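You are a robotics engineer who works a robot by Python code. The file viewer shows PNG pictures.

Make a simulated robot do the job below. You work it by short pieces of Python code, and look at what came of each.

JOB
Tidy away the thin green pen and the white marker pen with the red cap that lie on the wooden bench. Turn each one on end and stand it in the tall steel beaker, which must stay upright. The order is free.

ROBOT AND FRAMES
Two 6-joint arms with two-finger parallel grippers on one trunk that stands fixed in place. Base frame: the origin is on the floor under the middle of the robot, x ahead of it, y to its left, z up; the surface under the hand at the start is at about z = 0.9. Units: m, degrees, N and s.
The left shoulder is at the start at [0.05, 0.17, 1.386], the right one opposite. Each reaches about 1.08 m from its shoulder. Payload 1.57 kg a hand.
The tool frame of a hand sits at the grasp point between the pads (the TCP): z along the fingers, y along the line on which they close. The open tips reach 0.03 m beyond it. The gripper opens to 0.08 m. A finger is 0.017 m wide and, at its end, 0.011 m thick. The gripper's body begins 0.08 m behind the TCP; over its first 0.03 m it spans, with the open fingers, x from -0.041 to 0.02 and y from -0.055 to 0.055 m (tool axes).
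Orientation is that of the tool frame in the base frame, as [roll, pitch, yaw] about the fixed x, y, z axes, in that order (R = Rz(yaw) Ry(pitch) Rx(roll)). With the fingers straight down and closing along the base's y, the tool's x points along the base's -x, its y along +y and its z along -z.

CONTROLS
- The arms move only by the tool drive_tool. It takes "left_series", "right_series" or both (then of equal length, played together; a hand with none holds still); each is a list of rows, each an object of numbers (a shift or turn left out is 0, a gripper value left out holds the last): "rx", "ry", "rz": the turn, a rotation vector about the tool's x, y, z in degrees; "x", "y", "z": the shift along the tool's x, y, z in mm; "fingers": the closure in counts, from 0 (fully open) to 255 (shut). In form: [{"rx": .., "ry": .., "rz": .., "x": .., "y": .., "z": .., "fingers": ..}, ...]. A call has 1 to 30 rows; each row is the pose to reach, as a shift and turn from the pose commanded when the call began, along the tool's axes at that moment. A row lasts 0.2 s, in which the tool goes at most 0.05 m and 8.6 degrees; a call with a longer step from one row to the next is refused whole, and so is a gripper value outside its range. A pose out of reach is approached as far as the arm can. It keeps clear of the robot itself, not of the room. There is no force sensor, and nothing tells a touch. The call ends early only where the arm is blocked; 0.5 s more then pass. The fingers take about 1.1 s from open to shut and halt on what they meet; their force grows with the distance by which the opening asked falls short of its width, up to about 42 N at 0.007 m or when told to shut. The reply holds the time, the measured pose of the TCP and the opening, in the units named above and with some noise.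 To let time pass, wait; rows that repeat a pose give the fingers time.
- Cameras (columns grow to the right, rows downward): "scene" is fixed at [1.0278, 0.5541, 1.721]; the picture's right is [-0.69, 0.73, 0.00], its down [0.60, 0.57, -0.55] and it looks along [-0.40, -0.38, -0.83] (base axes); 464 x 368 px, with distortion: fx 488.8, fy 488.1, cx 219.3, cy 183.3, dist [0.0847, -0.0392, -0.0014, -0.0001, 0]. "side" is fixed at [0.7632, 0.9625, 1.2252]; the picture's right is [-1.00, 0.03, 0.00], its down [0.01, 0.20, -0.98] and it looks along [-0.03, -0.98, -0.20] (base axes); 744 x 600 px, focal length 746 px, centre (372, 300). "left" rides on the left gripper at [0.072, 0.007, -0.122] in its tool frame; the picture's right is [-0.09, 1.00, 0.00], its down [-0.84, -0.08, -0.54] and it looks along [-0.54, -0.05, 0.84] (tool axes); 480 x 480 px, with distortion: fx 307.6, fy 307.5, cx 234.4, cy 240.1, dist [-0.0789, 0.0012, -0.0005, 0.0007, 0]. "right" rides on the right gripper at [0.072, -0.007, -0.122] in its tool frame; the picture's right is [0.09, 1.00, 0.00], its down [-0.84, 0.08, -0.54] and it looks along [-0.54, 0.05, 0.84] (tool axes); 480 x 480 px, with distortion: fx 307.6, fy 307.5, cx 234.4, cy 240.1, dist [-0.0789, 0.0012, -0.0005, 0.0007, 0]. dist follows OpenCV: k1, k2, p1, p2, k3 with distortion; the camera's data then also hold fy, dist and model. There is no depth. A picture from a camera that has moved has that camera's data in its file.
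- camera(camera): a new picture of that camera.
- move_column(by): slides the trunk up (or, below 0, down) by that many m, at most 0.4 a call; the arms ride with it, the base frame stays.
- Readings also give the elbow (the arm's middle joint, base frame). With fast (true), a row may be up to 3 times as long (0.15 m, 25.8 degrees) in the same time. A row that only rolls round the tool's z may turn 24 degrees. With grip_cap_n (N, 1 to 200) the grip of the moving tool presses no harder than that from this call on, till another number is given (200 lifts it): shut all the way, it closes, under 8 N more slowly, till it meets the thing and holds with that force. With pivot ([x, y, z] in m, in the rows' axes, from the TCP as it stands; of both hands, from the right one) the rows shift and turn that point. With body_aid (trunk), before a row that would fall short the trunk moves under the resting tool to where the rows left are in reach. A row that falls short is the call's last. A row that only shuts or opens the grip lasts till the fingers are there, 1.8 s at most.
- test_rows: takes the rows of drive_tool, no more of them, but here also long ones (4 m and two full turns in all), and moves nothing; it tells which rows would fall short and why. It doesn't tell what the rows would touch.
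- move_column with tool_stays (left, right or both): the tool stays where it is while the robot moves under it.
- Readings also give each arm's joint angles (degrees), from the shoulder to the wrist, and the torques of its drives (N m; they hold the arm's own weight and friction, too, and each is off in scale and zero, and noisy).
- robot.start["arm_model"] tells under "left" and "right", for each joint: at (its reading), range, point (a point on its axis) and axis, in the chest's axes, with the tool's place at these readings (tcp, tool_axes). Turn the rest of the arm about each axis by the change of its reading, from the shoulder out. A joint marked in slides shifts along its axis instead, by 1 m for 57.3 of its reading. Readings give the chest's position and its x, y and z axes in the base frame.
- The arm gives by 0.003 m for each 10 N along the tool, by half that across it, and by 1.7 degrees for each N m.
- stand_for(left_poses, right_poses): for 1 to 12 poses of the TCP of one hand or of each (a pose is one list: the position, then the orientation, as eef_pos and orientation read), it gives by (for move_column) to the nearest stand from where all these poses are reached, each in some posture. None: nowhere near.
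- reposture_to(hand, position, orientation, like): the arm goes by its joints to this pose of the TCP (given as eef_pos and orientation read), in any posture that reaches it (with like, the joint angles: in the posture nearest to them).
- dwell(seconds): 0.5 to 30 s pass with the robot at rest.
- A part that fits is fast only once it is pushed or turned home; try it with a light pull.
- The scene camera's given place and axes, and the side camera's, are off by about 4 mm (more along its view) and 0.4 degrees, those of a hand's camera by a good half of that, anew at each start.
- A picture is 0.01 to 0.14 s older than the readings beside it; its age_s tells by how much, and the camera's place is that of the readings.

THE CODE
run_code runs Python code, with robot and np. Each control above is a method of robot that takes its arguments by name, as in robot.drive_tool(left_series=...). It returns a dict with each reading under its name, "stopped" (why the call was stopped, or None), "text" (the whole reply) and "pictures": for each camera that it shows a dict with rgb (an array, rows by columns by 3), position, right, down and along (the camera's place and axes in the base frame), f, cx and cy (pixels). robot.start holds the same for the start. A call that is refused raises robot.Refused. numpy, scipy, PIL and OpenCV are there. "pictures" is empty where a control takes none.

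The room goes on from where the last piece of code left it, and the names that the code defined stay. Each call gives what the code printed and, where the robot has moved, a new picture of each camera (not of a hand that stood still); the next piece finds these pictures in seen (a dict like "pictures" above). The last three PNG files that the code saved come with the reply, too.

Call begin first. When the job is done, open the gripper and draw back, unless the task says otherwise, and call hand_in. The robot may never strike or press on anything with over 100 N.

Request:
begin()

```text
The code runs in /workdir/runs/start0.
t: 0.0
left_eef_pos: [0.5714, 0.4656, 1.1648]
left_orientation: [179.9, 0.0, -180.0]
left_finger_gap: 0.0799
left_joint angles: [29.6, 0.0, 5.4, 5.9, 0.0, -90.0, -29.6]
left_joint torques: [0.07, 0.05, -0.05, -0.14, 0.0, -0.02, 0.0]
left_elbow: [0.4815, 0.4161, 1.3886]
right_eef_pos: [0.8161, -0.0422, 1.164]
right_orientation: [-180.0, 0.1, 180.0]
right_finger_gap: 0.0798
right_joint angles: [-9.4, 0.0, 9.5, 12.0, 0.0, -90.0, 9.4]
right_joint torques: [-0.06, -0.08, 0.03, -0.32, 0.0, -0.04, -0.01]
right_elbow: [0.7145, -0.0588, 1.3853]
trunk travel left (down, up): [-0.891, 0.079]
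chest position: [0.0017, -0.0002, 1.3854]
chest axes: [[1.0, 0.0, -0.0007], [0.0, 1.0, -0.0006], [0.0007, 0.0006, 1.0]]
at 0 s; pictures: scene, right, left, side
```

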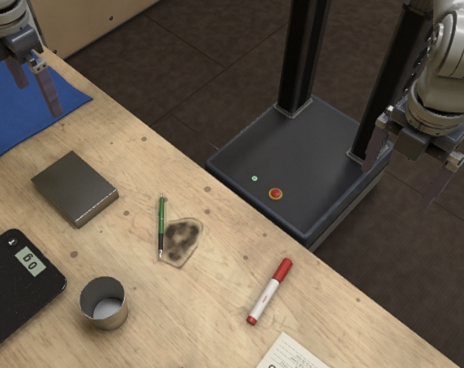

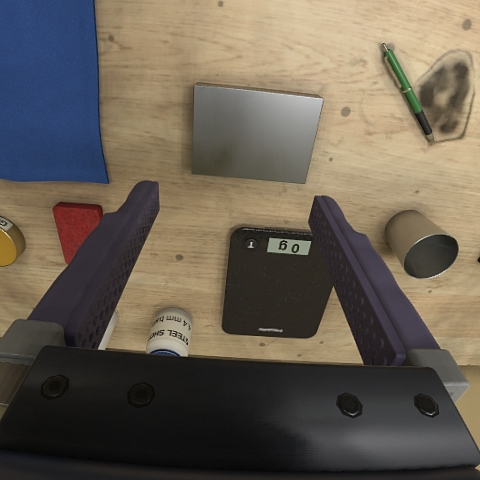

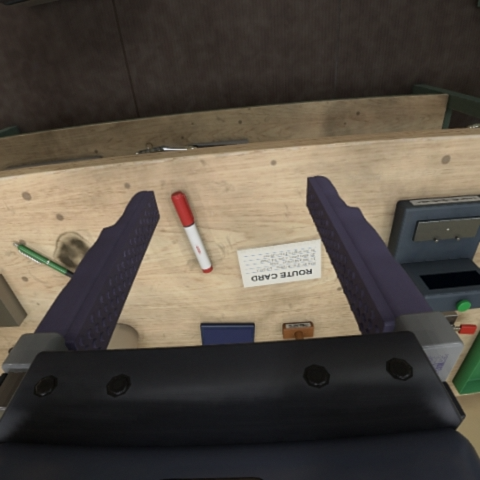

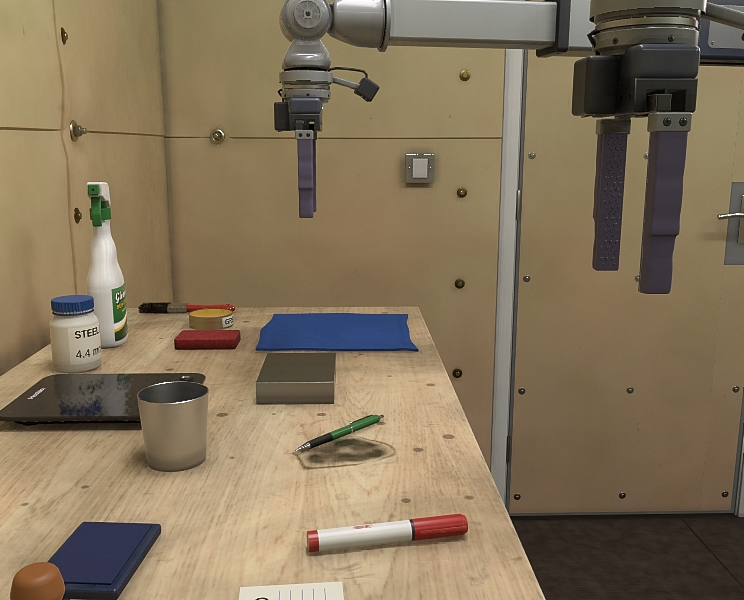

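```python
import json, cv2
from PIL import Image
s=robot.start
for k,v in s.items():
    if k not in('pictures','text'): print(k, v)
for k,p in s['pictures'].items():
    print(k,{a:b for a,b in p.items() if a!='rgb'})
def big(p,name,box=None,sc=3):
    im=Image.fromarray(p['rgb'])
    if box: im=im.crop(box)
    im=im.resize((int(im.width*sc),int(im.height*sc)),Image.BICUBIC); im.save(name)
big(s['pictures']['scene'],'a.png',(40,160,340,368),4)
big(s['pictures']['side'],'b.png',(100,360,500,600),3)
```

```text
stopped None
t 0.0
left_eef_pos [0.5714, 0.4656, 1.1648]
left_orientation [179.9, 0.0, -180.0]
left_finger_gap 0.0799
left_joint angles [29.6, 0.0, 5.4, 5.9, 0.0, -90.0, -29.6]
left_joint torques [0.07, 0.05, -0.05, -0.14, 0.0, -0.02, 0.0]
left_elbow [0.4815, 0.4161, 1.3886]
right_eef_pos [0.8161, -0.0422, 1.164]
right_orientation [-180.0, 0.1, 180.0]
right_finger_gap 0.0798
right_joint angles [-9.4, 0.0, 9.5, 12.0, 0.0, -90.0, 9.4]
right_joint torques [-0.06, -0.08, 0.03, -0.32, 0.0, -0.04, -0.01]
right_elbow [0.7145, -0.0588, 1.3853]
trunk travel left (down, up) [-0.891, 0.079]
chest position [0.0017, -0.0002, 1.3854]
chest axes [[1.0, 0.0, -0.0007], [0.0, 1.0, -0.0006], [0.0007, 0.0006, 1.0]]
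arm_model {'left': {'at': [29.6, 0.0, 5.44, 5.94, 0.0, -90.0, -29.6], 'range': [[-107.0, 107.0], [0.0, 0.0], [0.0, 14.0], [0.0, 14.0], [-164.0, 164.0], [-115.0, 115.0], [-172.0, 172.0]], 'point': [[0.0491, 0.1693, -0.1092], [0.0491, 0.1692, 0.0008], [0.3751, 0.3544, 0.0011], [0.4826, 0.4154, 0.0013], [0.4826, 0.4154, 0.0013], [0.5695, 0.4648, 0.0013], [0.5696, 0.4648, -0.0637]], 'axis': [[-0.0007, -0.0006, 1.0], [0.0, 0.0, 0.0], [0.8695, 0.4939, 0.0009], [0.8695, 0.4939, 0.0009], [-0.8695, -0.4939, -0.0009], [0.4939, -0.8695, -0.0002], [-0.0006, -0.0006, 1.0]], 'slides': [False, False, True, True, False, False, False], 'tcp': [0.5696, 0.4649, -0.2187], 'tool_axes': [[-1.0, 0.0, -0.0006], [0.0, 1.0, 0.0006], [0.0006, 0.0006, -1.0]]}, 'right': {'at': [-9.43, 0.0, 9.53, 12.03, 0.0, -90.0, 9.43], 'range': [[-107.0, 107.0], [0.0, 0.0], [0.0, 14.0], [0.0, 14.0], [-164.0, 164.0], [-115.0, 115.0], [-172.0, 172.0]], 'point': [[0.0491, -0.1707, -0.1094], [0.0491, -0.1708, 0.0006], [0.4894, -0.0977, 0.001], [0.7163, -0.06, 0.0011], [0.7163, -0.06, 0.0011], [0.815, -0.0436, 0.0012], [0.815, -0.0436, -0.0638]], 'axis': [[0.0007, 0.0006, -1.0], [0.0, 0.0, 0.0], [0.9865, 0.1638, 0.0008], [0.9865, 0.1638, 0.0008], [0.9865, 0.1638, 0.0008], [0.1638, -0.9865, -0.0004], [0.0007, 0.0005, -1.0]], 'slides': [False, False, True, True, False, False, False], 'tcp': [0.8151, -0.0435, -0.2188], 'tool_axes': [[-1.0, 0.0, -0.0007], [0.0, 1.0, 0.0005], [0.0007, 0.0005, -1.0]]}}
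scene {'position': array([1.0278, 0.5541, 1.721 ]), 'right': array([-0.6879,  0.7258,  0.    ]), 'down': array([ 0.6039,  0.5724, -0.5547]), 'along': array([-0.4026, -0.3816, -0.832 ]), 'f': 488.8, 'cx': 219.3, 'cy': 183.3, 'fy': 488.1, 'dist': array([ 0.0847, -0.0392, -0.0014, -0.0001,  0.    ]), 'model': 'radial', 'age_s': 0.07}
right {'position': array([ 0.7439, -0.0488,  1.2868]), 'right': array([-9.290e-02,  9.957e-01, -7.000e-04]), 'down': array([0.8373, 0.0784, 0.5412]), 'along': array([ 0.5388,  0.0497, -0.841 ]), 'f': 307.6, 'cx': 234.4, 'cy': 240.1, 'fy': 307.5, 'dist': array([-0.0789,  0.0012, -0.0005,  0.0007,  0.    ]), 'model': 'radial', 'age_s': 0.098}
left {'position': array([0.4975, 0.4731, 1.2872]), 'right': array([9.060e-02, 9.959e-01, 6.000e-04]), 'down': array([ 0.8372, -0.0765,  0.5414]), 'along': array([ 0.5393, -0.0486, -0.8407]), 'f': 307.6, 'cx': 234.4, 'cy': 240.1, 'fy': 307.5, 'dist': array([-0.0789,  0.0012, -0.0005,  0.0007,  0.    ]), 'model': 'radial', 'age_s': 0.066}
side {'position': array([0.7632, 0.9625, 1.2252]), 'right': array([-0.9995,  0.0326,  0.    ]), 'down': array([ 0.0065,  0.2008, -0.9796]), 'along': array([-0.0319, -0.9791, -0.2009]), 'f': 745.6, 'cx': 372.0, 'cy': 300.0, 'age_s': 0.066}
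at 0 s; pictures: a.png, b.png
```

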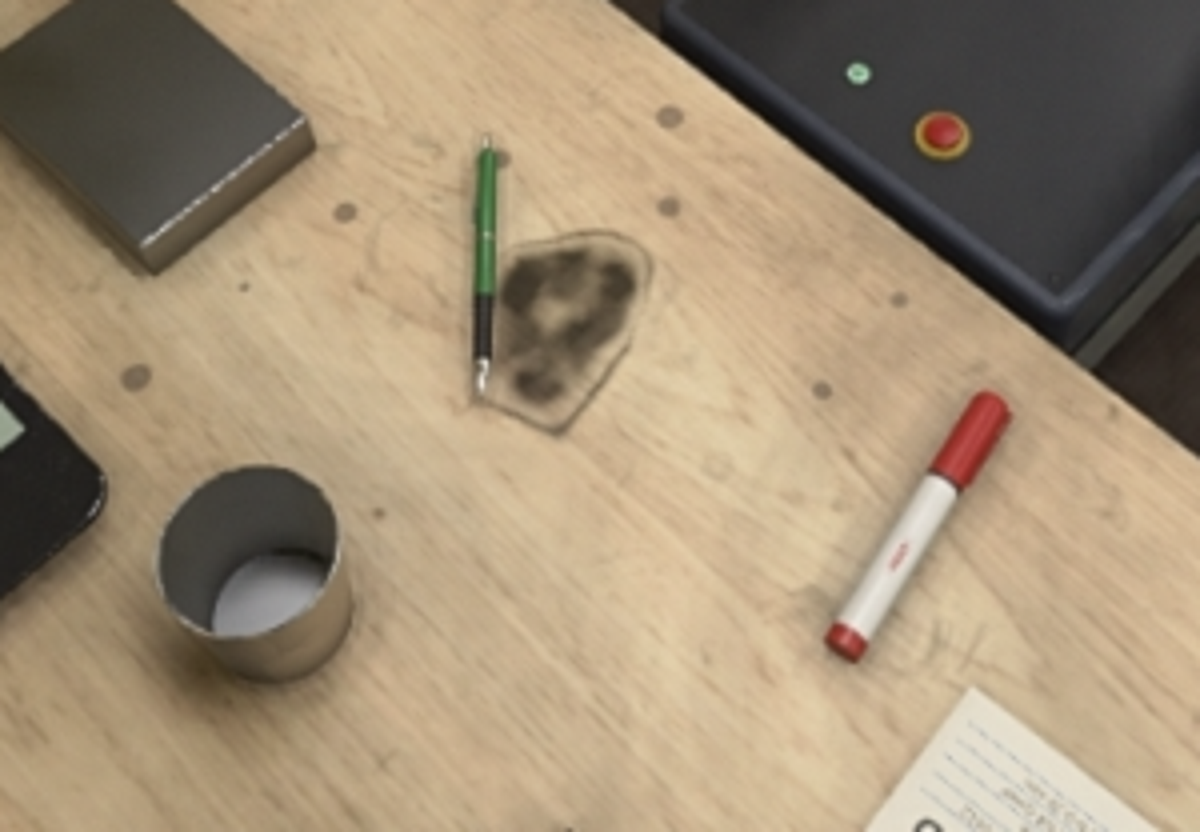

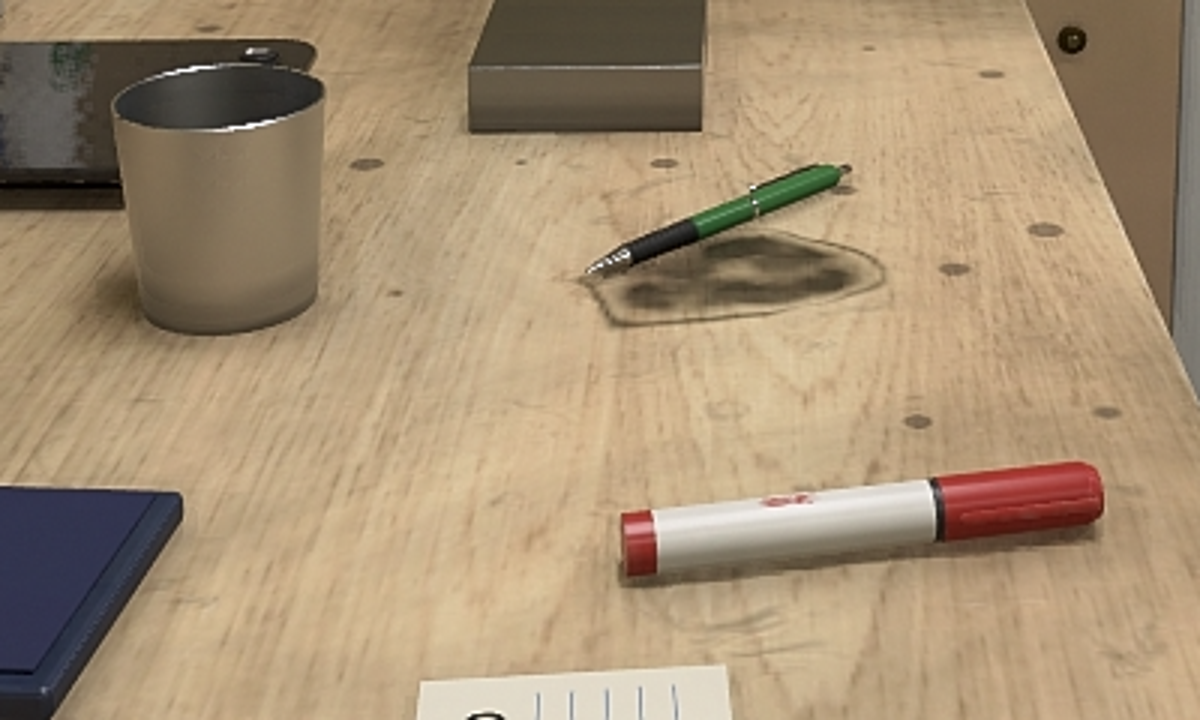

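```python
from scipy.spatial.transform import Rotation as Rot
def ray(p,u,v):
    K=np.array([[p['f'],0,p['cx']],[0,p.get('fy',p['f']),p['cy']],[0,0,1.]])
    d=np.array(p.get('dist',np.zeros(5)),float)
    x,y=cv2.undistortPoints(np.array([[[u,v]]],float),K,d)[0,0]
    r=x*np.array(p['right'])+y*np.array(p['down'])+np.array(p['along'])
    return np.array(p['position']),r/np.linalg.norm(r)
def proj(p,P):
    P=np.atleast_2d(np.array(P,float))-p['position']
    c=np.stack([P@p['right'],P@p['down'],P@p['along']],1)
    K=np.array([[p['f'],0,p['cx']],[0,p.get('fy',p['f']),p['cy']],[0,0,1.]])
    d=np.array(p.get('dist',np.zeros(5)),float)
    return cv2.projectPoints(c,np.zeros(3),np.zeros(3),K,d)[0][:,0]
def onz(p,u,v,z):
    o,r=ray(p,u,v); return o+r*(z-o[2])/r[2]
def tri(obs):
    A=np.zeros((3,3));b=np.zeros(3);rs=[ray(*o) for o in obs]
    for o,r in rs:
        M=np.eye(3)-np.outer(r,r);A+=M;b+=M@o
    X=np.linalg.solve(A,b)
    return X,[round(float(np.linalg.norm(np.cross(X-o,r))),4) for o,r in rs]
np.set_printoptions(precision=4,suppress=True)
P=s['pictures'];sc,sd,L,Rr=P['scene'],P['side'],P['left'],P['right']
a=lambda u,v:(sc,40+u/4-.5,160+v/4-.5)
b=lambda u,v:(sd,100+u/3-.5,360+v/3-.5)
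print('pen tip',tri([a(481,397),b(586,274),(Rr,433,143)]))
print('pen back',tri([a(487,135),b(850,168),(Rr,382,43)]))
print('marker cap',tri([a(994,397),b(1103,490),(L,177,193)]))
print('marker back',tri([a(843,650),b(622,543),(L,208,271)]))
print('beaker top',tri([a(249,551),b(219,96),(Rr,431,256)]))
print('knot',tri([a(345,212),b(664,163),(Rr,346,112)]))
print('knot',tri([a(136,377),b(367,164)]))
print('knot',tri([a(669,117),b(1045,230),(Rr,467,24)]))
print('knot',tri([a(822,390),b(917,421)]))
print(robot.test_rows(left_series=[{'z':100}]))
print(robot.test_rows(left_series=[{'ry':45}]))
print(robot.test_rows(left_series=[{'z':30}]))
```

```text
pen tip (array([0.8223, 0.2126, 0.9046]), [0.0046, 0.0028, 0.0033])
pen back (array([0.7235, 0.1101, 0.9051]), [0.0055, 0.0029, 0.0035])
marker cap (array([0.6632, 0.3814, 0.9073]), [0.0048, 0.0039, 0.0036])
marker back (array([0.7983, 0.4066, 0.9079]), [0.005, 0.0035, 0.0038])
beaker top (array([0.9468, 0.2248, 0.9762]), [0.0048, 0.0037, 0.0027])
knot (array([0.7996, 0.0908, 0.9009]), [0.0052, 0.0033, 0.0028])
knot (array([0.9228, 0.0911, 0.9035]), [0.0042, 0.0042])
knot (array([0.6701, 0.1874, 0.9182]), [0.0098, 0.0168, 0.0183])
knot (array([0.7143, 0.3238, 0.9035]), [0.0029, 0.0029])
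{'stopped': None, 'text': "left hand would fall short: row 1 (row 1: the arm can't take that pose from this posture; short by 0.099 m and 0.0 degrees; the last pose is in reach with the trunk moved by -0.1 m; with body_aid the robot looks for a place from which the rows are in reach)", 'left hand would fall short': "row 1 (row 1: the arm can't take that pose from this posture; short by 0.099 m and 0.0 degrees; the last pose is in reach with the trunk moved by -0.1 m; with body_aid the robot looks for a place from which the rows are in reach)", 'pictures': {}}
{'stopped': None, 'text': "left hand would fall short: row 1 (row 1: the arm can't take that pose from this posture; short by 0.002 m and 38.0 degrees; no clear posture reaches the last pose from here; with body_aid the robot looks for a place from which the rows are in reach)", 'left hand would fall short': "row 1 (row 1: the arm can't take that pose from this posture; short by 0.002 m and 38.0 degrees; no clear posture reaches the last pose from here; with body_aid the robot looks for a place from which the rows are in reach)", 'pictures': {}}
{'stopped': None, 'text': "left hand would fall short: row 1 (row 1: the arm can't take that pose from this posture; short by 0.029 m and 0.0 degrees; no clear posture reaches the last pose from here; with body_aid the robot looks for a place from which the rows are in reach)", 'left hand would fall short': "row 1 (row 1: the arm can't take that pose from this posture; short by 0.029 m and 0.0 degrees; no clear posture reaches the last pose from here; with body_aid the robot looks for a place from which the rows are in reach)", 'pictures': {}}
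at 0 s; pictures: scene, side
```

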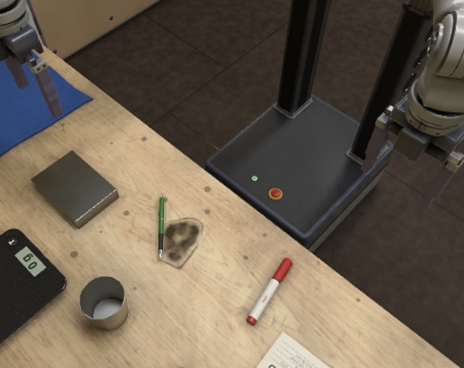

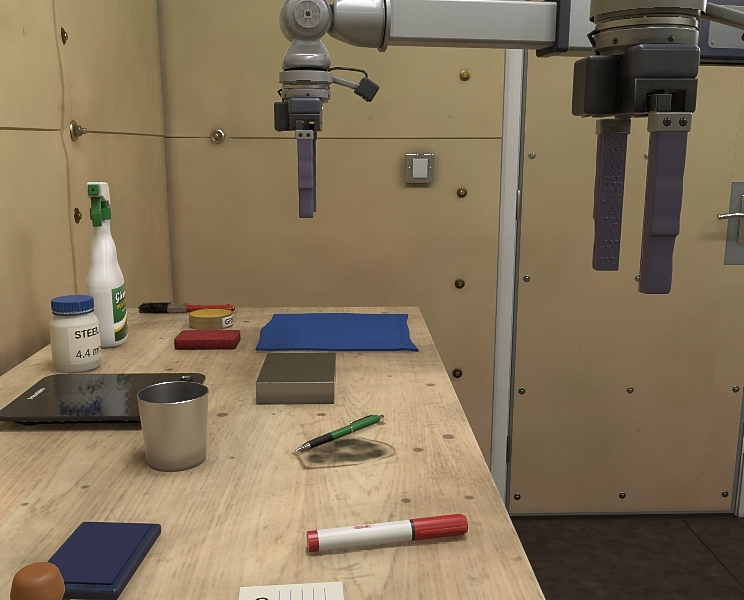

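```python
AM=s['arm_model']
state={k:v for k,v in s.items()}
def upd(r):
    for k,v in r.items():
        if k not in('pictures','text'): state[k]=v
    if r.get('stopped'): print('STOPPED',r['stopped'])
    return r
def fk(h,q):
    m=AM[h];R=np.eye(3);t=np.zeros(3)
    for i in range(7):
        ax=np.array(m['axis'][i],float)
        if np.linalg.norm(ax)<.5: continue
        ax/=np.linalg.norm(ax);d=q[i]-m['at'][i]
        if m['slides'][i]: Ri=np.eye(3);ti=ax*d/57.3
        else:
            Ri=Rot.from_rotvec(ax*np.radians(d)).as_matrix();p=np.array(m['point'][i]);ti=p-Ri@p
        t=R@ti+t;R=R@Ri
    T=Rot.from_matrix(np.array(m['tool_axes']).T).as_matrix()
    C=np.array(state['chest axes']).T
    return C@(R@np.array(m['tcp'])+t)+np.array(state['chest position']),C@R@T
def pose(h):
    return np.array(state[h+'_eef_pos']),Rot.from_euler('xyz',state[h+'_orientation'],degrees=True).as_matrix()
def show(h='left'):
    print(h,'t',state['t'],state[h+'_eef_pos'],state[h+'_orientation'],'gap',state[h+'_finger_gap'],'q',state[h+'_joint angles'],'chest',state['chest position'])
def mkrows(p0,R0,poses,fing=None):
    rows=[]
    for p,R in poses:
        d=R0.T@(p-p0)*1000;rv=Rot.from_matrix(R0.T@R).as_rotvec(degrees=True)
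        r=dict(x=float(d[0]),y=float(d[1]),z=float(d[2]),rx=float(rv[0]),ry=float(rv[1]),rz=float(rv[2]))
        if fing is not None:r['fingers']=fing
        rows.append(r)
    return rows
LW=0.22
def wpath(p0,R0,xy,R1,step=0.025,ang=5):
    # wrist stays at its height; TCP ends at xy with orientation R1
    W0=p0-LW*R0[:,2];W1=np.array([xy[0]-LW*R1[0,2],xy[1]-LW*R1[1,2],W0[2]])
    rv=Rot.from_matrix(R0.T@R1).as_rotvec()
    dist=np.linalg.norm(W1-W0)+LW*np.arccos(np.clip(R0[:,2]@R1[:,2],-1,1))
    n=int(max(1,np.ceil(dist/step),np.ceil(np.degrees(np.linalg.norm(rv))/ang)))
    out=[]
    for i in range(1,n+1):
        f=i/n;R=R0@Rot.from_rotvec(rv*f).as_matrix();out.append((W0+(W1-W0)*f+LW*R[:,2],R))
    return out
def play(h,p0,R0,poses,fing=None,test=False,**kw):
    while poses:
        ch,poses=poses[:30],poses[30:]
        rows=mkrows(p0,R0,ch,fing)
        t=robot.test_rows(**{h+'_series':rows})
        if test or 'fall short' in t['text']:
            print(t['text']); return False
        r=upd(robot.drive_tool(**{h+'_series':rows},**kw))
        if r.get('stopped'): print(r['text']);return False
        p0,R0=ch[-1]
    return True
def go(h,xy,R1=None,step=0.025,ang=5,**kw):
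    p0,R0=pose(h)
    if R1 is None:R1=R0
    ok=play(h,p0,R0,wpath(p0,R0,xy,R1,step,ang),**kw);show(h);return ok
def Rdown(yaw): # fingers down, tool -x along heading yaw
    return Rot.from_euler('z',yaw,degrees=True).as_matrix()@np.diag([-1.,1,-1])
def col(by):
    r=upd(robot.move_column(by=float(by)));show();return r
def cam(c):
    return upd(robot.camera(camera=c))['pictures'][c]
print(fk('left',state['left_joint angles']),fk('right',state['right_joint angles']))
go('right',(0.42,-0.40),Rdown(0))
```

```text
(array([0.5699, 0.4639, 1.166 ]), array([[-1.    ,  0.    , -0.0001],
       [-0.    ,  1.    ,  0.    ],
       [ 0.0001,  0.    , -1.    ]])) (array([ 0.8157, -0.0444,  1.1661]), array([[-1.    ,  0.    , -0.    ],
       [-0.    ,  1.    , -0.0001],
       [ 0.    , -0.0001, -1.    ]]))
right hand would fall short: row 16, 17, 18, 19, 21 (row 16: the arm can't take that pose from this posture; short by 0.024 m and 0.0 degrees; another posture of the arm reaches the last pose; with body_aid the robot looks for a place from which the rows are in reach)
right t 0.0 [0.8161, -0.0422, 1.164] [-180.0, 0.1, 180.0] gap 0.0798 q [-9.4, 0.0, 9.5, 12.0, 0.0, -90.0, 9.4] chest [0.0017, -0.0002, 1.3854]
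at 0 s; pictures: scene, side
```

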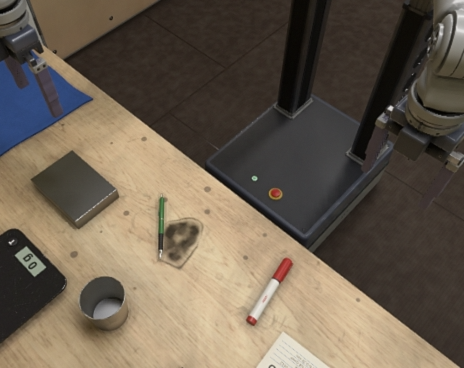

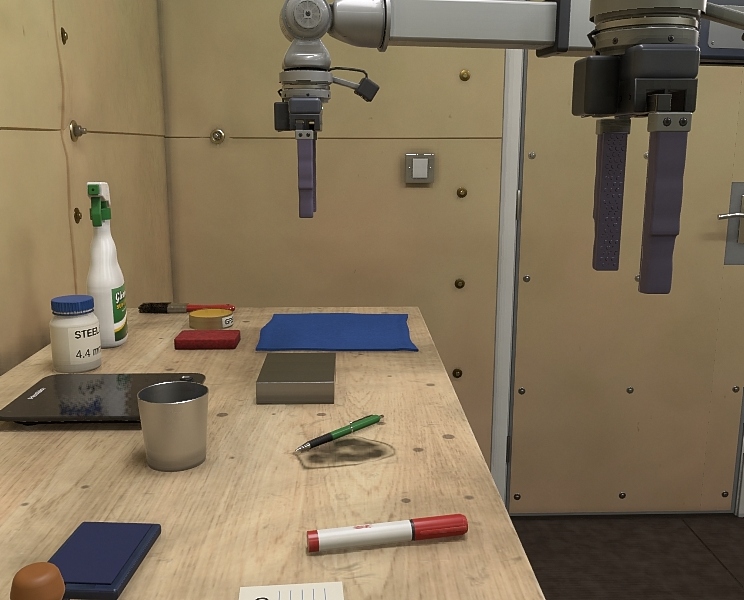

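```python
for xy in [(0.42,-0.55),(0.48,-0.5),(0.45,-0.45),(0.35,-0.6)]:
    print(xy);p0,R0=pose('right');play('right',p0,R0,wpath(p0,R0,xy,Rdown(0),0.03),test=True)
print(robot.stand_for(right_poses=[[0.42,-0.4,1.164,180,0,180]]))
```

```text
(0.42, -0.55)
right hand would fall short: row 16, 17, 18, 19, 21 (row 16: the arm can't take that pose from this posture; short by 0.029 m and 0.0 degrees; another posture of the arm reaches the last pose; with body_aid the robot looks for a place from which the rows are in reach)
(0.48, -0.5)
right hand would fall short: row 16, 17, 18, 19 (row 16: the arm can't take that pose from this posture; short by 0.029 m and 0.0 degrees; another posture of the arm reaches the last pose; with body_aid the robot looks for a place from which the rows are in reach)
(0.45, -0.45)
right hand would fall short: row 16, 17, 18, 19 (row 16: the arm can't take that pose from this posture; short by 0.029 m and 0.0 degrees; another posture of the arm reaches the last pose; with body_aid the robot looks for a place from which the rows are in reach)
(0.35, -0.6)
right hand would fall short: row 16, 17, 18, 19, 21, 25 (row 16: the arm can't take that pose from this posture; short by 0.029 m and 0.0 degrees; another posture of the arm reaches the last pose; with body_aid the robot looks for a place from which the rows are in reach)
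{'stopped': None, 'text': 'by: None', 'by': None, 'pictures': {}}
at 0 s; pictures: scene, side
```

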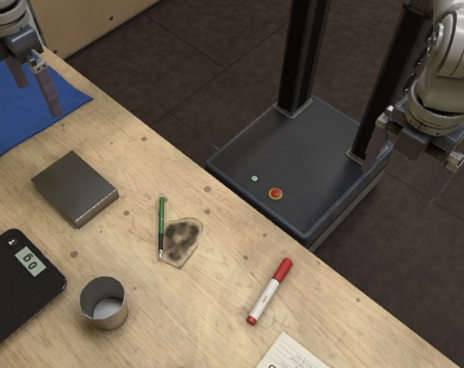

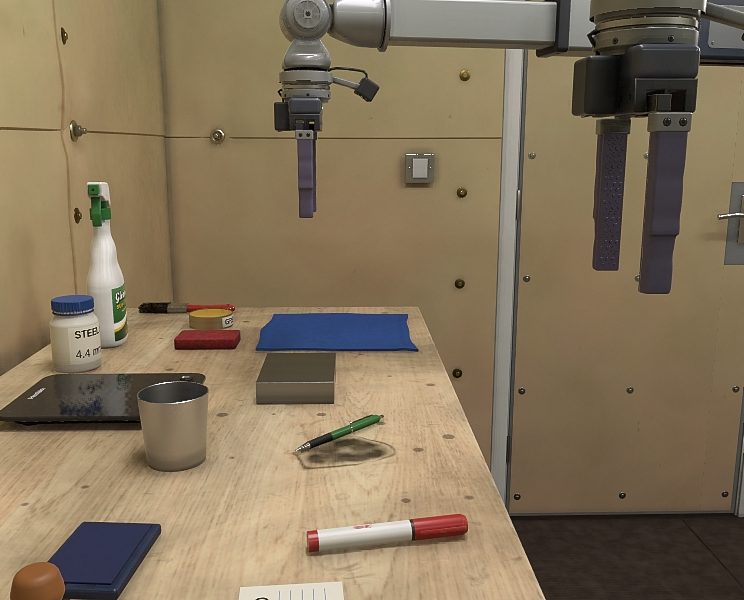

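```python
p0,R0=pose('right');R0=Rdown(0)
for xy in [(0.42,-0.40),(0.42,-0.55)]:
    print(xy);play('right',p0,R0,wpath(p0,R0,xy,Rdown(0),0.03),test=True)
for z in [-5,-3,-2,-1,-.5,.5,1,2,3,5]:
    print(z,robot.test_rows(right_series=[{'x':30,'z':z}])['text'][:170])
```

```text
(0.42, -0.4)
right hand would fall short: row 16, 17, 18 (row 16: the arm can't take that pose from this posture; short by 0.02 m and 0.0 degrees; another posture of the arm reaches the last pose; with body_aid the robot looks for a place from which the rows are in reach)
(0.42, -0.55)
right hand would fall short: row 16, 17, 18 (row 16: the arm can't take that pose from this posture; short by 0.019 m and 0.0 degrees; another posture of the arm reaches the last pose; with body_aid the robot looks for a place from which the rows are in reach)
-5 right hand would fall short: row 1 (row 1: the arm can't take that pose from this posture; short by 0.021 m and 0.0 degrees; no clear posture reaches the last pose from h
-3 right hand would fall short: row 1 (row 1: the arm can't take that pose from this posture; short by 0.011 m and 0.0 degrees; no clear posture reaches the last pose from h
-2 right hand would fall short: row 1 (row 1: the arm can't take that pose from this posture; short by 0.01 m and 0.0 degrees; no clear posture reaches the last pose from he
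-1 every row is in reach
-0.5 every row is in reach
0.5 every row is in reach
1 every row is in reach
2 every row is in reach
3 every row is in reach
5 right hand would fall short: row 1 (row 1: the arm can't take that pose from this posture; short by 0.02 m and 0.0 degrees; no clear posture reaches the last pose from he
at 0 s; pictures: scene, side
```

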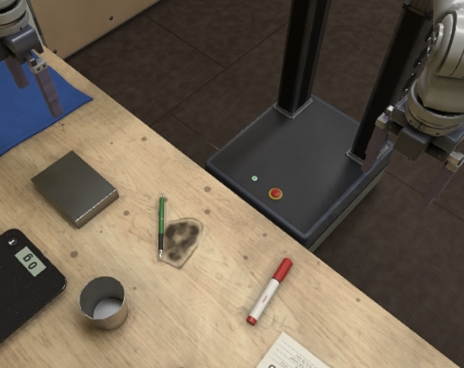

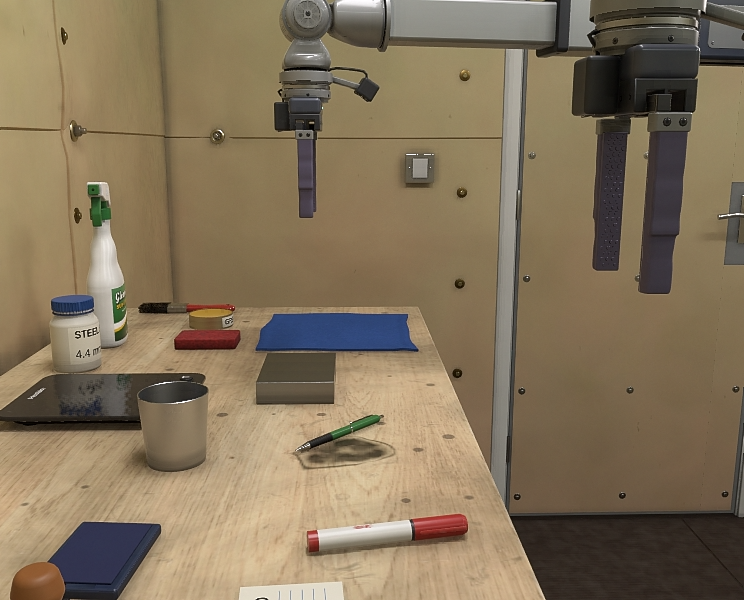

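```python
p0,R0=pose('right');R0=Rdown(0)
for dz in [-0.001,0,0.001]:
  for st in (0.02,0.045):
    ps=[(p+[0,0,dz],R) for p,R in wpath(p0,R0,(0.42,-0.45),Rdown(0),st)]
    print(dz,st,len(ps),end=' ');play('right',p0,R0,ps,test=True)
```

```text
-0.001 0.02 29 every row is in reach
-0.001 0.045 13 right hand would fall short: row 5, 6 (row 5: the arm can't take that pose from this posture; short by 0.012 m and 0.0 degrees; another posture of the arm reaches the last pose; with body_aid the robot looks for a place from which the rows are in reach)
0 0.02 29 every row is in reach
0 0.045 13 every row is in reach
0.001 0.02 29 right hand would fall short: row 14, 16, 17, 18, 19, 21, 25, 26, 27 (row 14: the arm can't take that pose from this posture; short by 0.01 m and 0.0 degrees; another posture of the arm reaches the last pose; with body_aid the robot looks for a place from which the rows are in reach)
0.001 0.045 13 every row is in reach
at 0 s; pictures: scene, side
```

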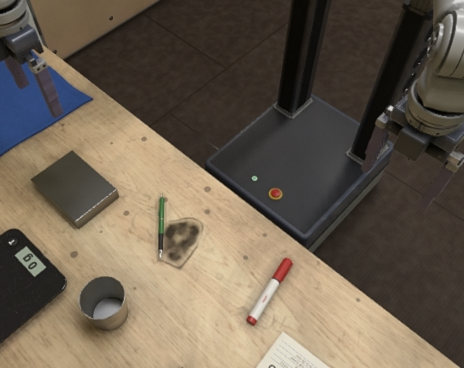

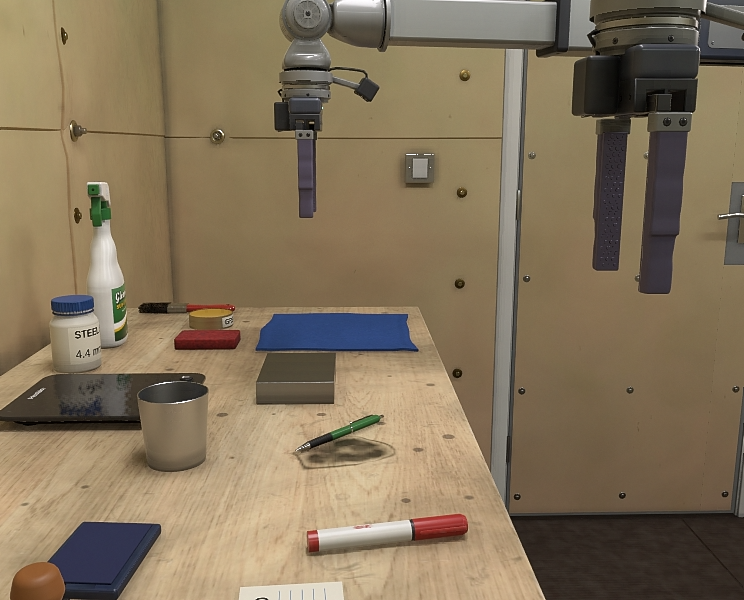

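```python
cmd={'left':(pose('left')[0],Rdown(0)),'right':(pose('right')[0],Rdown(0))}
def play(h,poses,fing=None,test=False,**kw):
    off=0
    while poses:
        p0,R0=cmd[h]
        ch,poses=poses[:30],poses[30:]
        for dz in [0,-.0005,.0005,-.001,.001,-.0015,.0015]:
            c2=[(p+[0,0,off+dz],R) for p,R in ch]
            rows=mkrows(p0,R0,c2,fing)
            t=robot.test_rows(**{h+'_series':rows})
            if 'fall short' not in t['text']:break
        else:
            print('NO PATH',t['text']);return False
        if dz:print('dz',dz)
        if test: print('test ok (first chunk)');return True
        off+=dz
        r=upd(robot.drive_tool(**{h+'_series':rows},**kw))
        if r.get('stopped'):
            print(r['text']);cmd[h]=pose(h);return False
        cmd[h]=c2[-1]
    return True
def go(h,xy,R1=None,step=0.02,ang=5,**kw):
    p0,R0=cmd[h]
    if R1 is None:R1=R0
    ok=play(h,wpath(p0,R0,xy,R1,step,ang),**kw);show(h);return ok
def col(by):
    z0=state['chest position'][2]
    r=upd(robot.move_column(by=float(by)))
    for h in cmd: cmd[h]=(cmd[h][0]+[0,0,by],cmd[h][1])
    show();return r
go('right',(0.42,-0.45))
go('left',(0.70,0.388),Rdown(10.5))
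print(cmd)
```

```text
right t 6.8 [0.4202, -0.4516, 1.1646] [-180.0, 0.1, 180.0] gap 0.0798 q [37.2, 0.0, 0.7, 3.0, -0.1, -90.0, -37.2] chest [0.0008, 0.0001, 1.3854]
left t 8.9 [0.7004, 0.3858, 1.1649] [179.9, -0.4, -169.5] gap 0.0799 q [18.4, 0.0, 7.9, 8.4, -0.1, -90.3, -8.0] chest [0.001, 0.0001, 1.3854]
{'left': (array([0.7   , 0.388 , 1.1648]), array([[-0.9833, -0.1822,  0.    ],
       [-0.1822,  0.9833,  0.    ],
       [ 0.    ,  0.    , -1.    ]])), 'right': (array([ 0.42 , -0.45 ,  1.164]), array([[-1.,  0.,  0.],
       [ 0.,  1.,  0.],
       [ 0.,  0., -1.]]))}
at 9 s; pictures: scene, right, left, side
```

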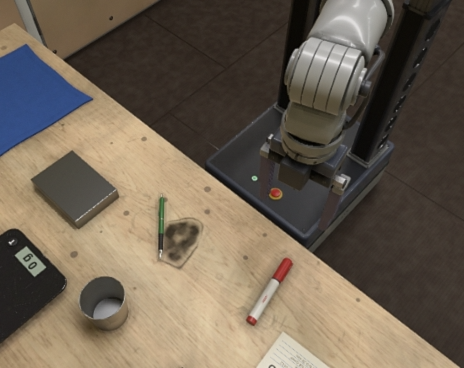

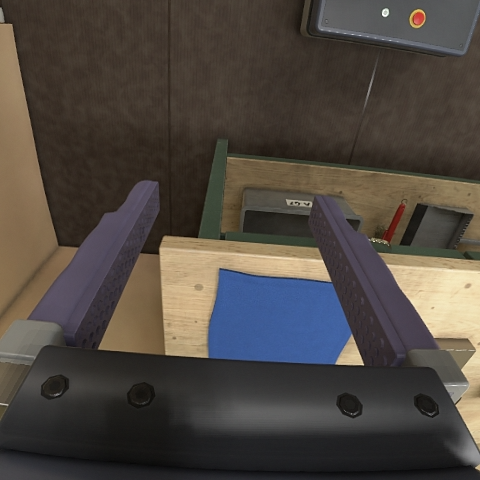

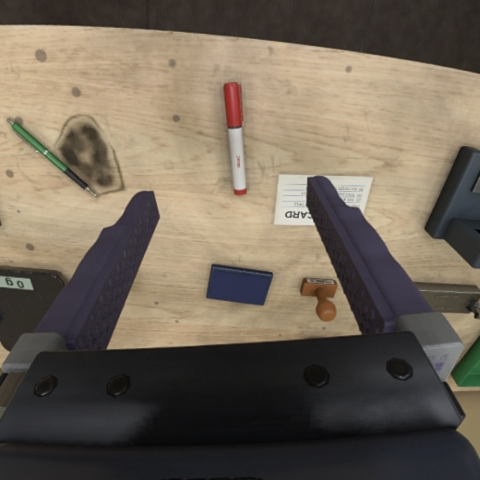

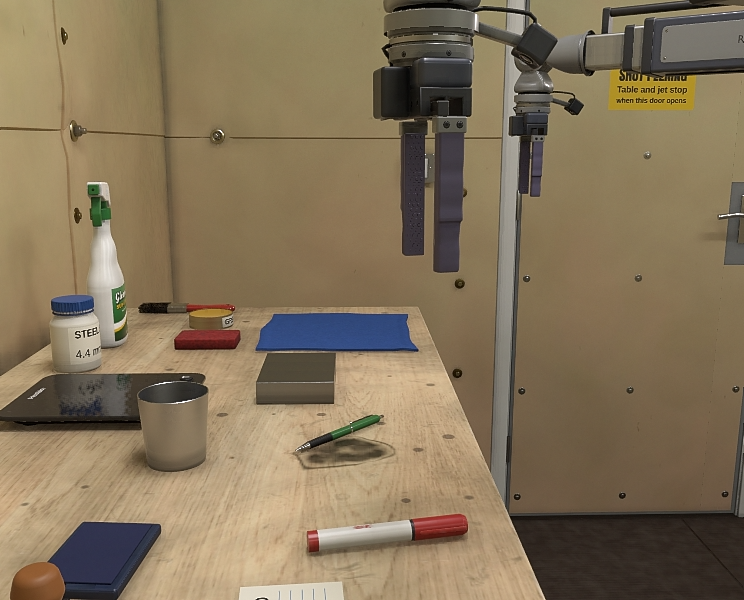

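```python
V={}
V['m0']=seen['left']
col(-0.10)
V['m1']=cam('left')
go('left',(0.88,0.225),Rdown(0))
V['b1']=cam('left')
go('left',(0.752,0.140),Rdown(46))
V['p1']=cam('left')
big(V['m1'],'a.png',None,2);big(V['b1'],'b.png',None,2);big(V['p1'],'c.png',None,2)
```

```text
left t 10.6 [0.6988, 0.3855, 1.0638] [179.9, -0.4, -169.5] gap 0.0799 q [18.4, 0.0, 7.9, 8.4, 0.0, -90.2, -8.0] chest [-0.0003, 0.0005, 1.2853]
left t 14.2 [0.8792, 0.2236, 1.0645] [-180.0, 0.1, 179.9] gap 0.0799 q [3.8, 0.0, 12.1, 12.5, 0.1, -89.9, -3.9] chest [0.0, 0.0002, 1.2853]
left t 16.8 [0.7505, 0.1372, 1.066] [179.7, 0.0, -134.2] gap 0.0799 q [-2.7, 0.0, 8.4, 8.8, -0.1, -90.1, 48.4] chest [-0.0001, 0.0001, 1.2853]
at 17 s; pictures: scene, right, left, side, a.png, b.png, c.png
```

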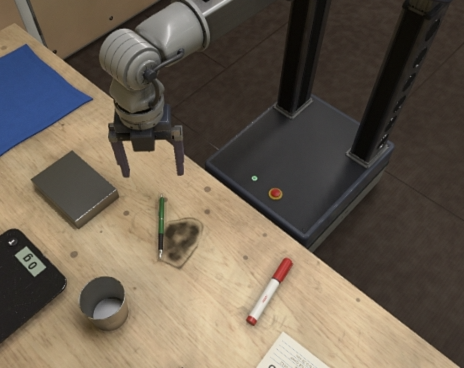

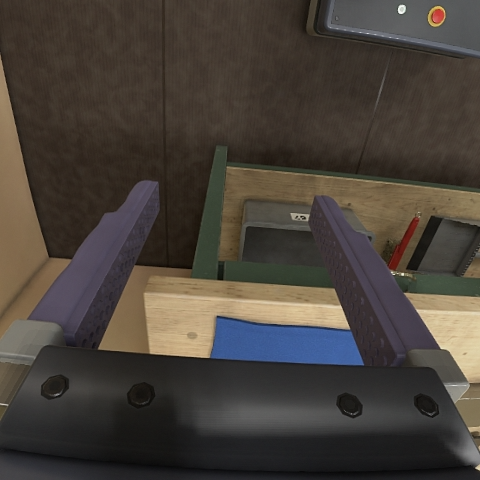

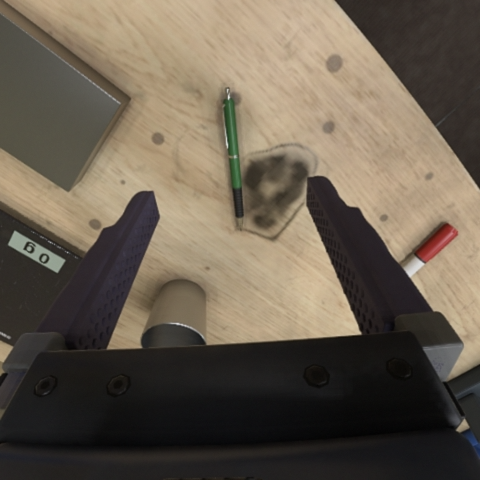

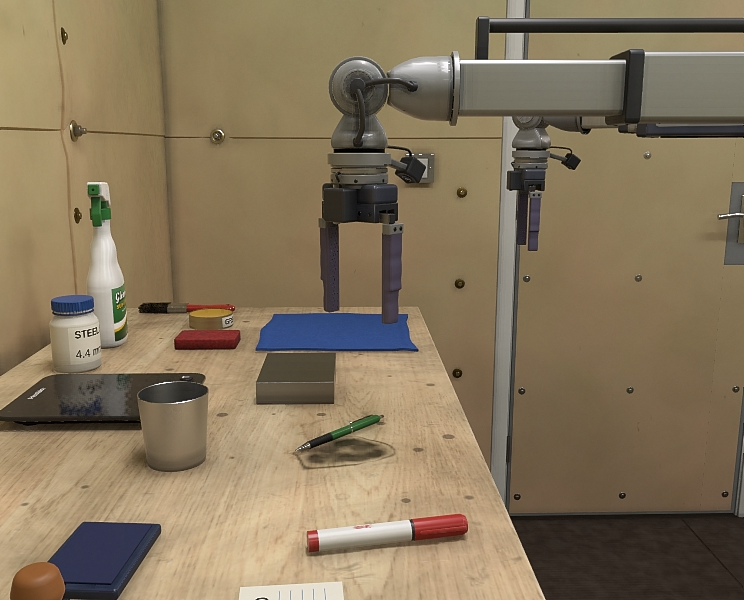

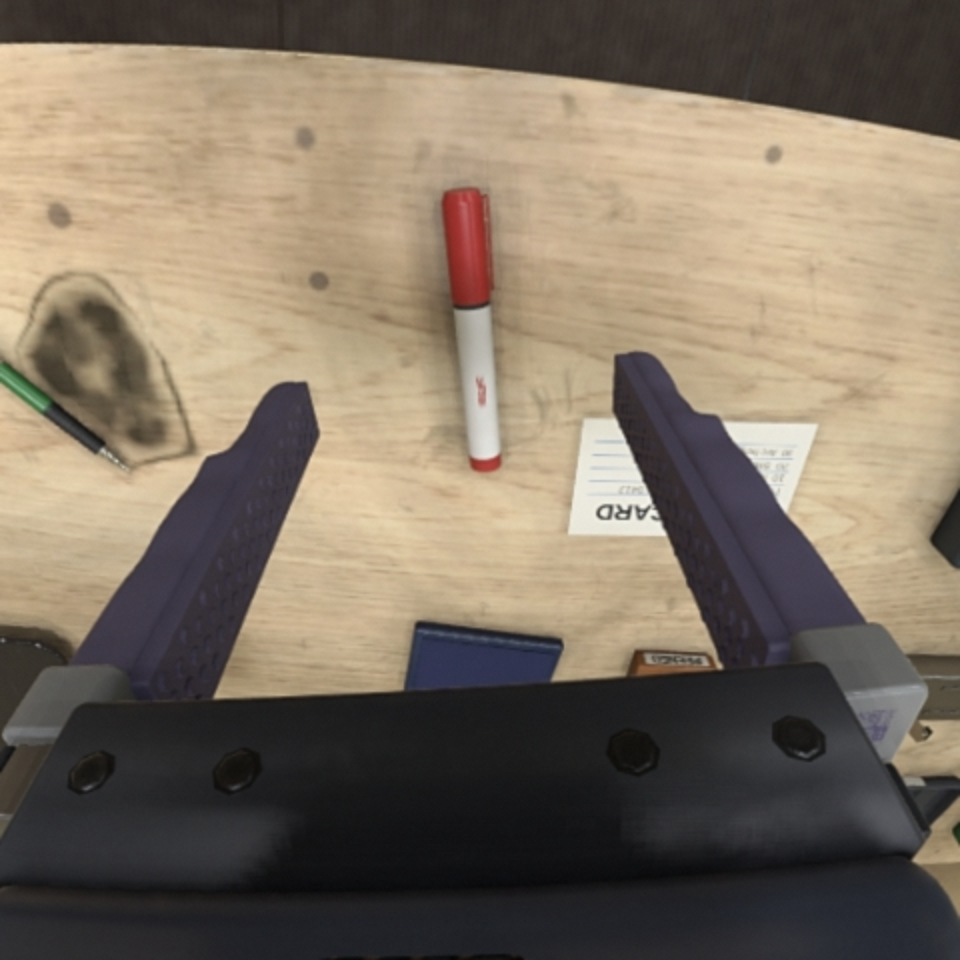

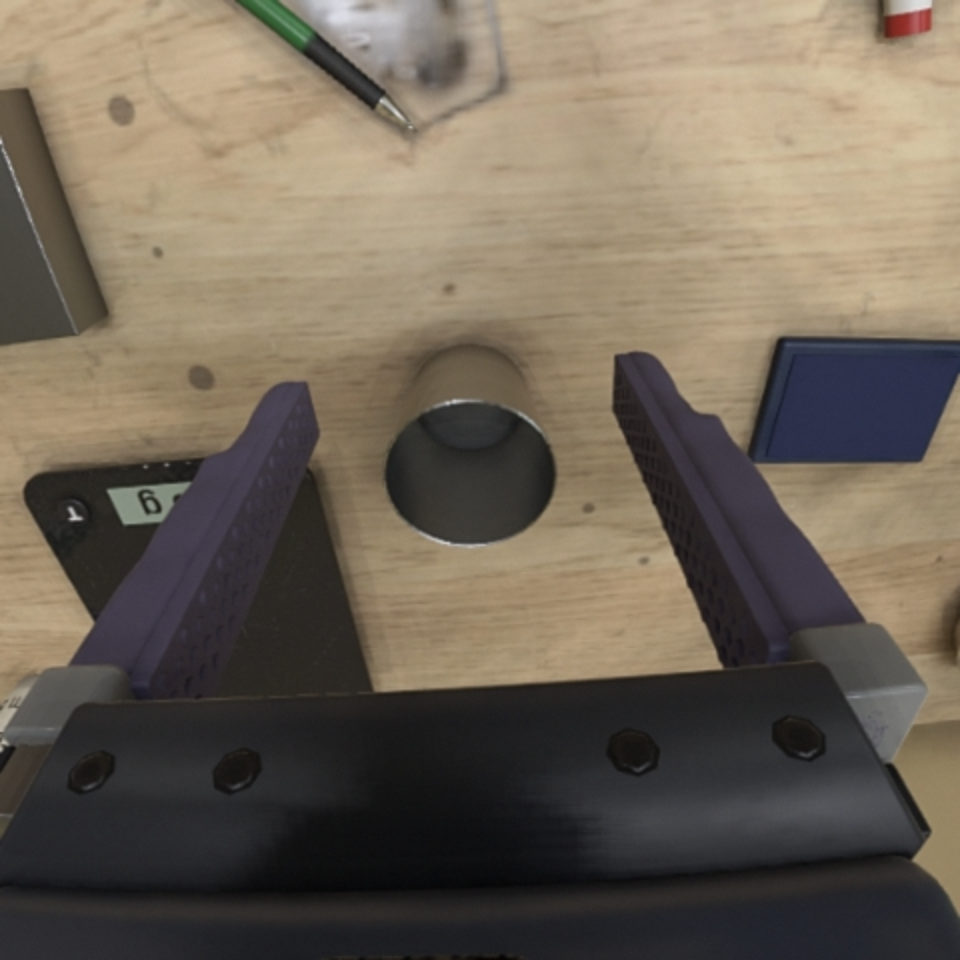

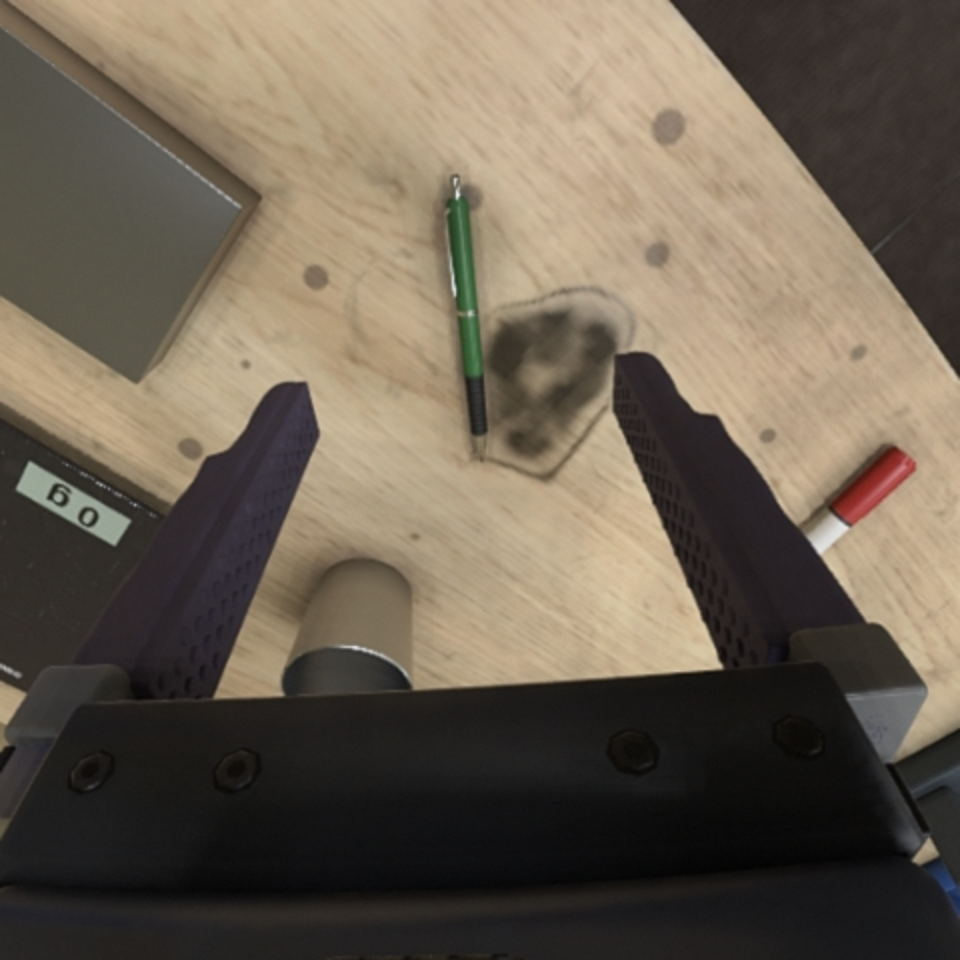

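```python
m=lambda u,v:(V['m1'],u/2-.25,v/2-.25)
bb=lambda u,v:(V['b1'],u/2-.25,v/2-.25)
pp=lambda u,v:(V['p1'],u/2-.25,v/2-.25)
print('k1',tri([bb(121,110),pp(316,277)]))
print('k2',tri([bb(201,377),pp(190,448)]))
print('k3',tri([bb(449,289),pp(415,537)]))
print('k4',tri([m(319,281),pp(768,436)]))
print('k5',tri([m(59,214),pp(657,254)]))
print('k6',tri([m(305,138),pp(858,352)]))
print('pen tip',tri([m(131,470),bb(416,130),pp(482,461)]))
for n,o,z in [('pen tip',pp(482,461),.905),('pen back',pp(455,175),.905),('pen ring',pp(467,314),.905),('mk cap',m(463,190),.909),('mk back',m(486,468),.909),('mk ring',m(471,304),.909)]:
    print(n,onz(*o,z))
# beaker rim fit
from scipy.optimize import least_squares
rim=[bb(386,474),bb(556,472),bb(470,401),bb(472,546),bb(411,421),bb(530,420),bb(411,526),bb(532,524),pp(345,647),pp(284,683),pp(411,683)]
rs=[b(112,105),b(326,88),b(219,128),b(219,64)]
def res(x,obs):
    return [np.hypot(*(onz(*o,x[2])[:2]-x[:2]))-x[3] for o in obs]
f=least_squares(res,[.947,.225,.976,.035],args=(rim,));print(f.x,np.round(f.fun,4))
th=np.linspace(0,2*np.pi,720)
def res2(x,obs):
    C=np.stack([x[0]+x[3]*np.cos(th),x[1]+x[3]*np.sin(th),x[2]+0*th],1)
    return [np.min(np.linalg.norm(proj(o[0],C)-o[1:],axis=1)) for o in obs]
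f2=least_squares(res2,f.x,args=(rim+rs,),diff_step=1e-4);print(f2.x,np.round(f2.fun,2))
for nm,c in(('side',seen['side']),('scene',seen['scene']),('left',seen['left'])):
    p,R=pose('left');print(nm,proj(c,[p+R@[0,y,.03] for y in(-.0455,.0455)]))
big(seen['side'],'a.png',(300,200,440,340),6)
```

```text
k1 (array([0.795 , 0.084 , 0.8978]), [0.0023, 0.0023])
k2 (array([0.9178, 0.0806, 0.8965]), [0.0027, 0.0027])
k3 (array([0.8857, 0.2123, 0.898 ]), [0.0026, 0.0026])
k4 (array([0.7088, 0.3157, 0.8966]), [0.0013, 0.0013])
k5 (array([0.6856, 0.1955, 0.897 ]), [0.0016, 0.0016])
k6 (array([0.6482, 0.3113, 0.8963]), [0.0014, 0.0014])
pen tip (array([0.8182, 0.2064, 0.9026]), [0.0002, 0.0026, 0.0027])
pen tip [0.8195 0.204  0.905 ]
pen back [0.7212 0.1038 0.905 ]
pen ring [0.7636 0.1463 0.905 ]
mk cap [0.6609 0.3795 0.909 ]
mk back [0.7955 0.403  0.909 ]
mk ring [0.7089 0.3872 0.909 ]
[0.9419 0.2178 0.9733 0.0348] [-0.0011  0.0009  0.0013 -0.001   0.0007  0.0019 -0.0012 -0.0001 -0.0009
  0.0029 -0.0034]
[0.9416 0.2182 0.975  0.0353] [1.69 0.26 1.66 2.33 0.95 1.89 2.2  1.69 0.44 2.34 3.13 4.52 1.71 2.54
 2.62]
side [[331.3933 311.599 ]
 [389.8493 323.2755]]
scene [[127.5569 169.017 ]
 [180.8101 167.1552]]
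left [[154.0019 210.5575]
 [320.6673 196.3202]]
at 17 s; pictures: a.png
```

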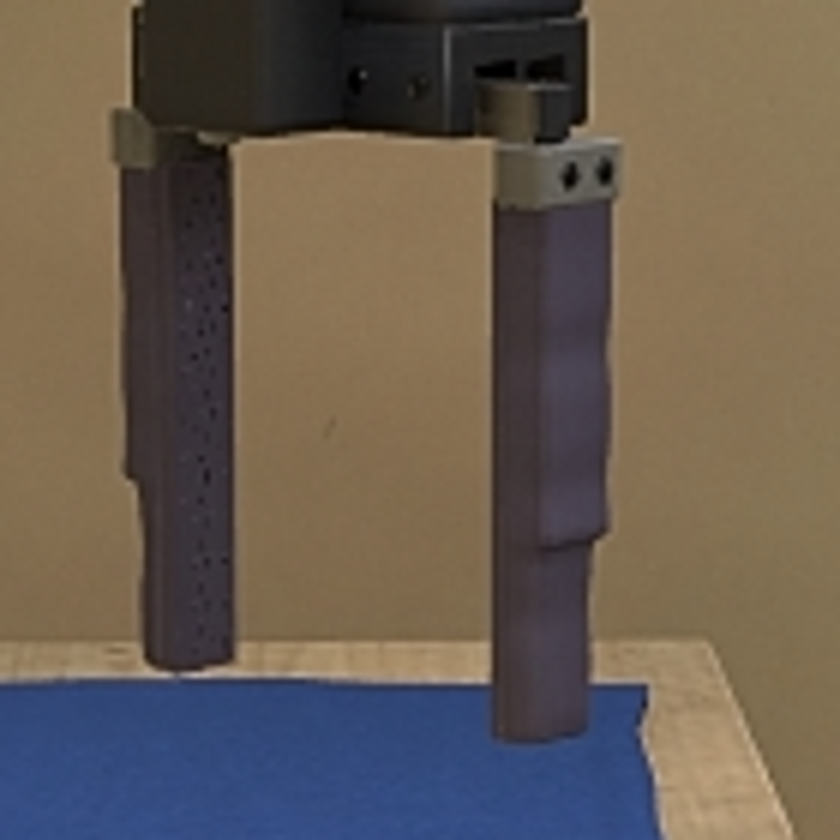

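```python
V['l0']=L;V['r0']=Rr;V['sc']=sc;V['sd']=sd
K0=np.array([[.795,.084],[.9178,.0806],[.8857,.2123],[.7088,.3157],[.6856,.1955],[.6482,.3113],[.640,.168]])
K0[6]=onz(*pp(669,127),.897)[:2]
K0=np.vstack([K0,onz(*m(773,154),.897)[:2]])
def refine(p,uv,r=6):
    g=cv2.cvtColor(p['rgb'],cv2.COLOR_RGB2GRAY).astype(float);g=cv2.GaussianBlur(g,(0,0),.8)
    u,v=uv
    for it in range(4):
        ui,vi=int(round(u)),int(round(v))
        if ui<r+3 or vi<r+3 or ui>=g.shape[1]-r-3 or vi>=g.shape[0]-r-3:return None
        w=g[vi-r:vi+r+1,ui-r:ui+r+1];bg=np.percentile(w,75);mn=w.min()
        if bg<110 or bg-mn<18 or bg-mn>85:return None
        k=np.clip(bg-w-.45*(bg-mn),0,None);yy,xx=np.mgrid[-r:r+1,-r:r+1]
        u=ui+(k*xx).sum()/k.sum();v=vi+(k*yy).sum()/k.sum()
    return (u,v) if np.hypot(u-uv[0],v-uv[1])<7 else None
obs=[];tiles=[]
for n,p in V.items():
    for i,k in enumerate(K0):
        uv=proj(p,[*k,.897 if n not in('sc','sd') else .899])[0]
        if n in('sc',): uv=proj(p,[k[0]+.003,k[1]+.010,.9])[0]
        if not(0<uv[0]<p['rgb'].shape[1] and 0<uv[1]<p['rgb'].shape[0]):continue
        r=refine(p,uv,7)
        if r:
            obs.append((n,i,np.array(r)))
            t=cv2.getRectSubPix(p['rgb'],(25,25),r);t=cv2.resize(t,(100,100));cv2.circle(t,(50,50),1,(255,0,0));cv2.putText(t,f'{n} {i}',(2,12),0,.45,(0,0,255));tiles.append(t)
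while len(tiles)%10:tiles.append(tiles[0]*0)
Image.fromarray(np.vstack([np.hstack(tiles[i:i+10]) for i in range(0,len(tiles),10)])).save('a.png')
big(seen['scene'],'b.png',(100,110,200,190),8)
big(seen['left'],'c.png',(110,150,370,260),4)
```

```text
at 17 s; pictures: a.png, b.png, c.png
```

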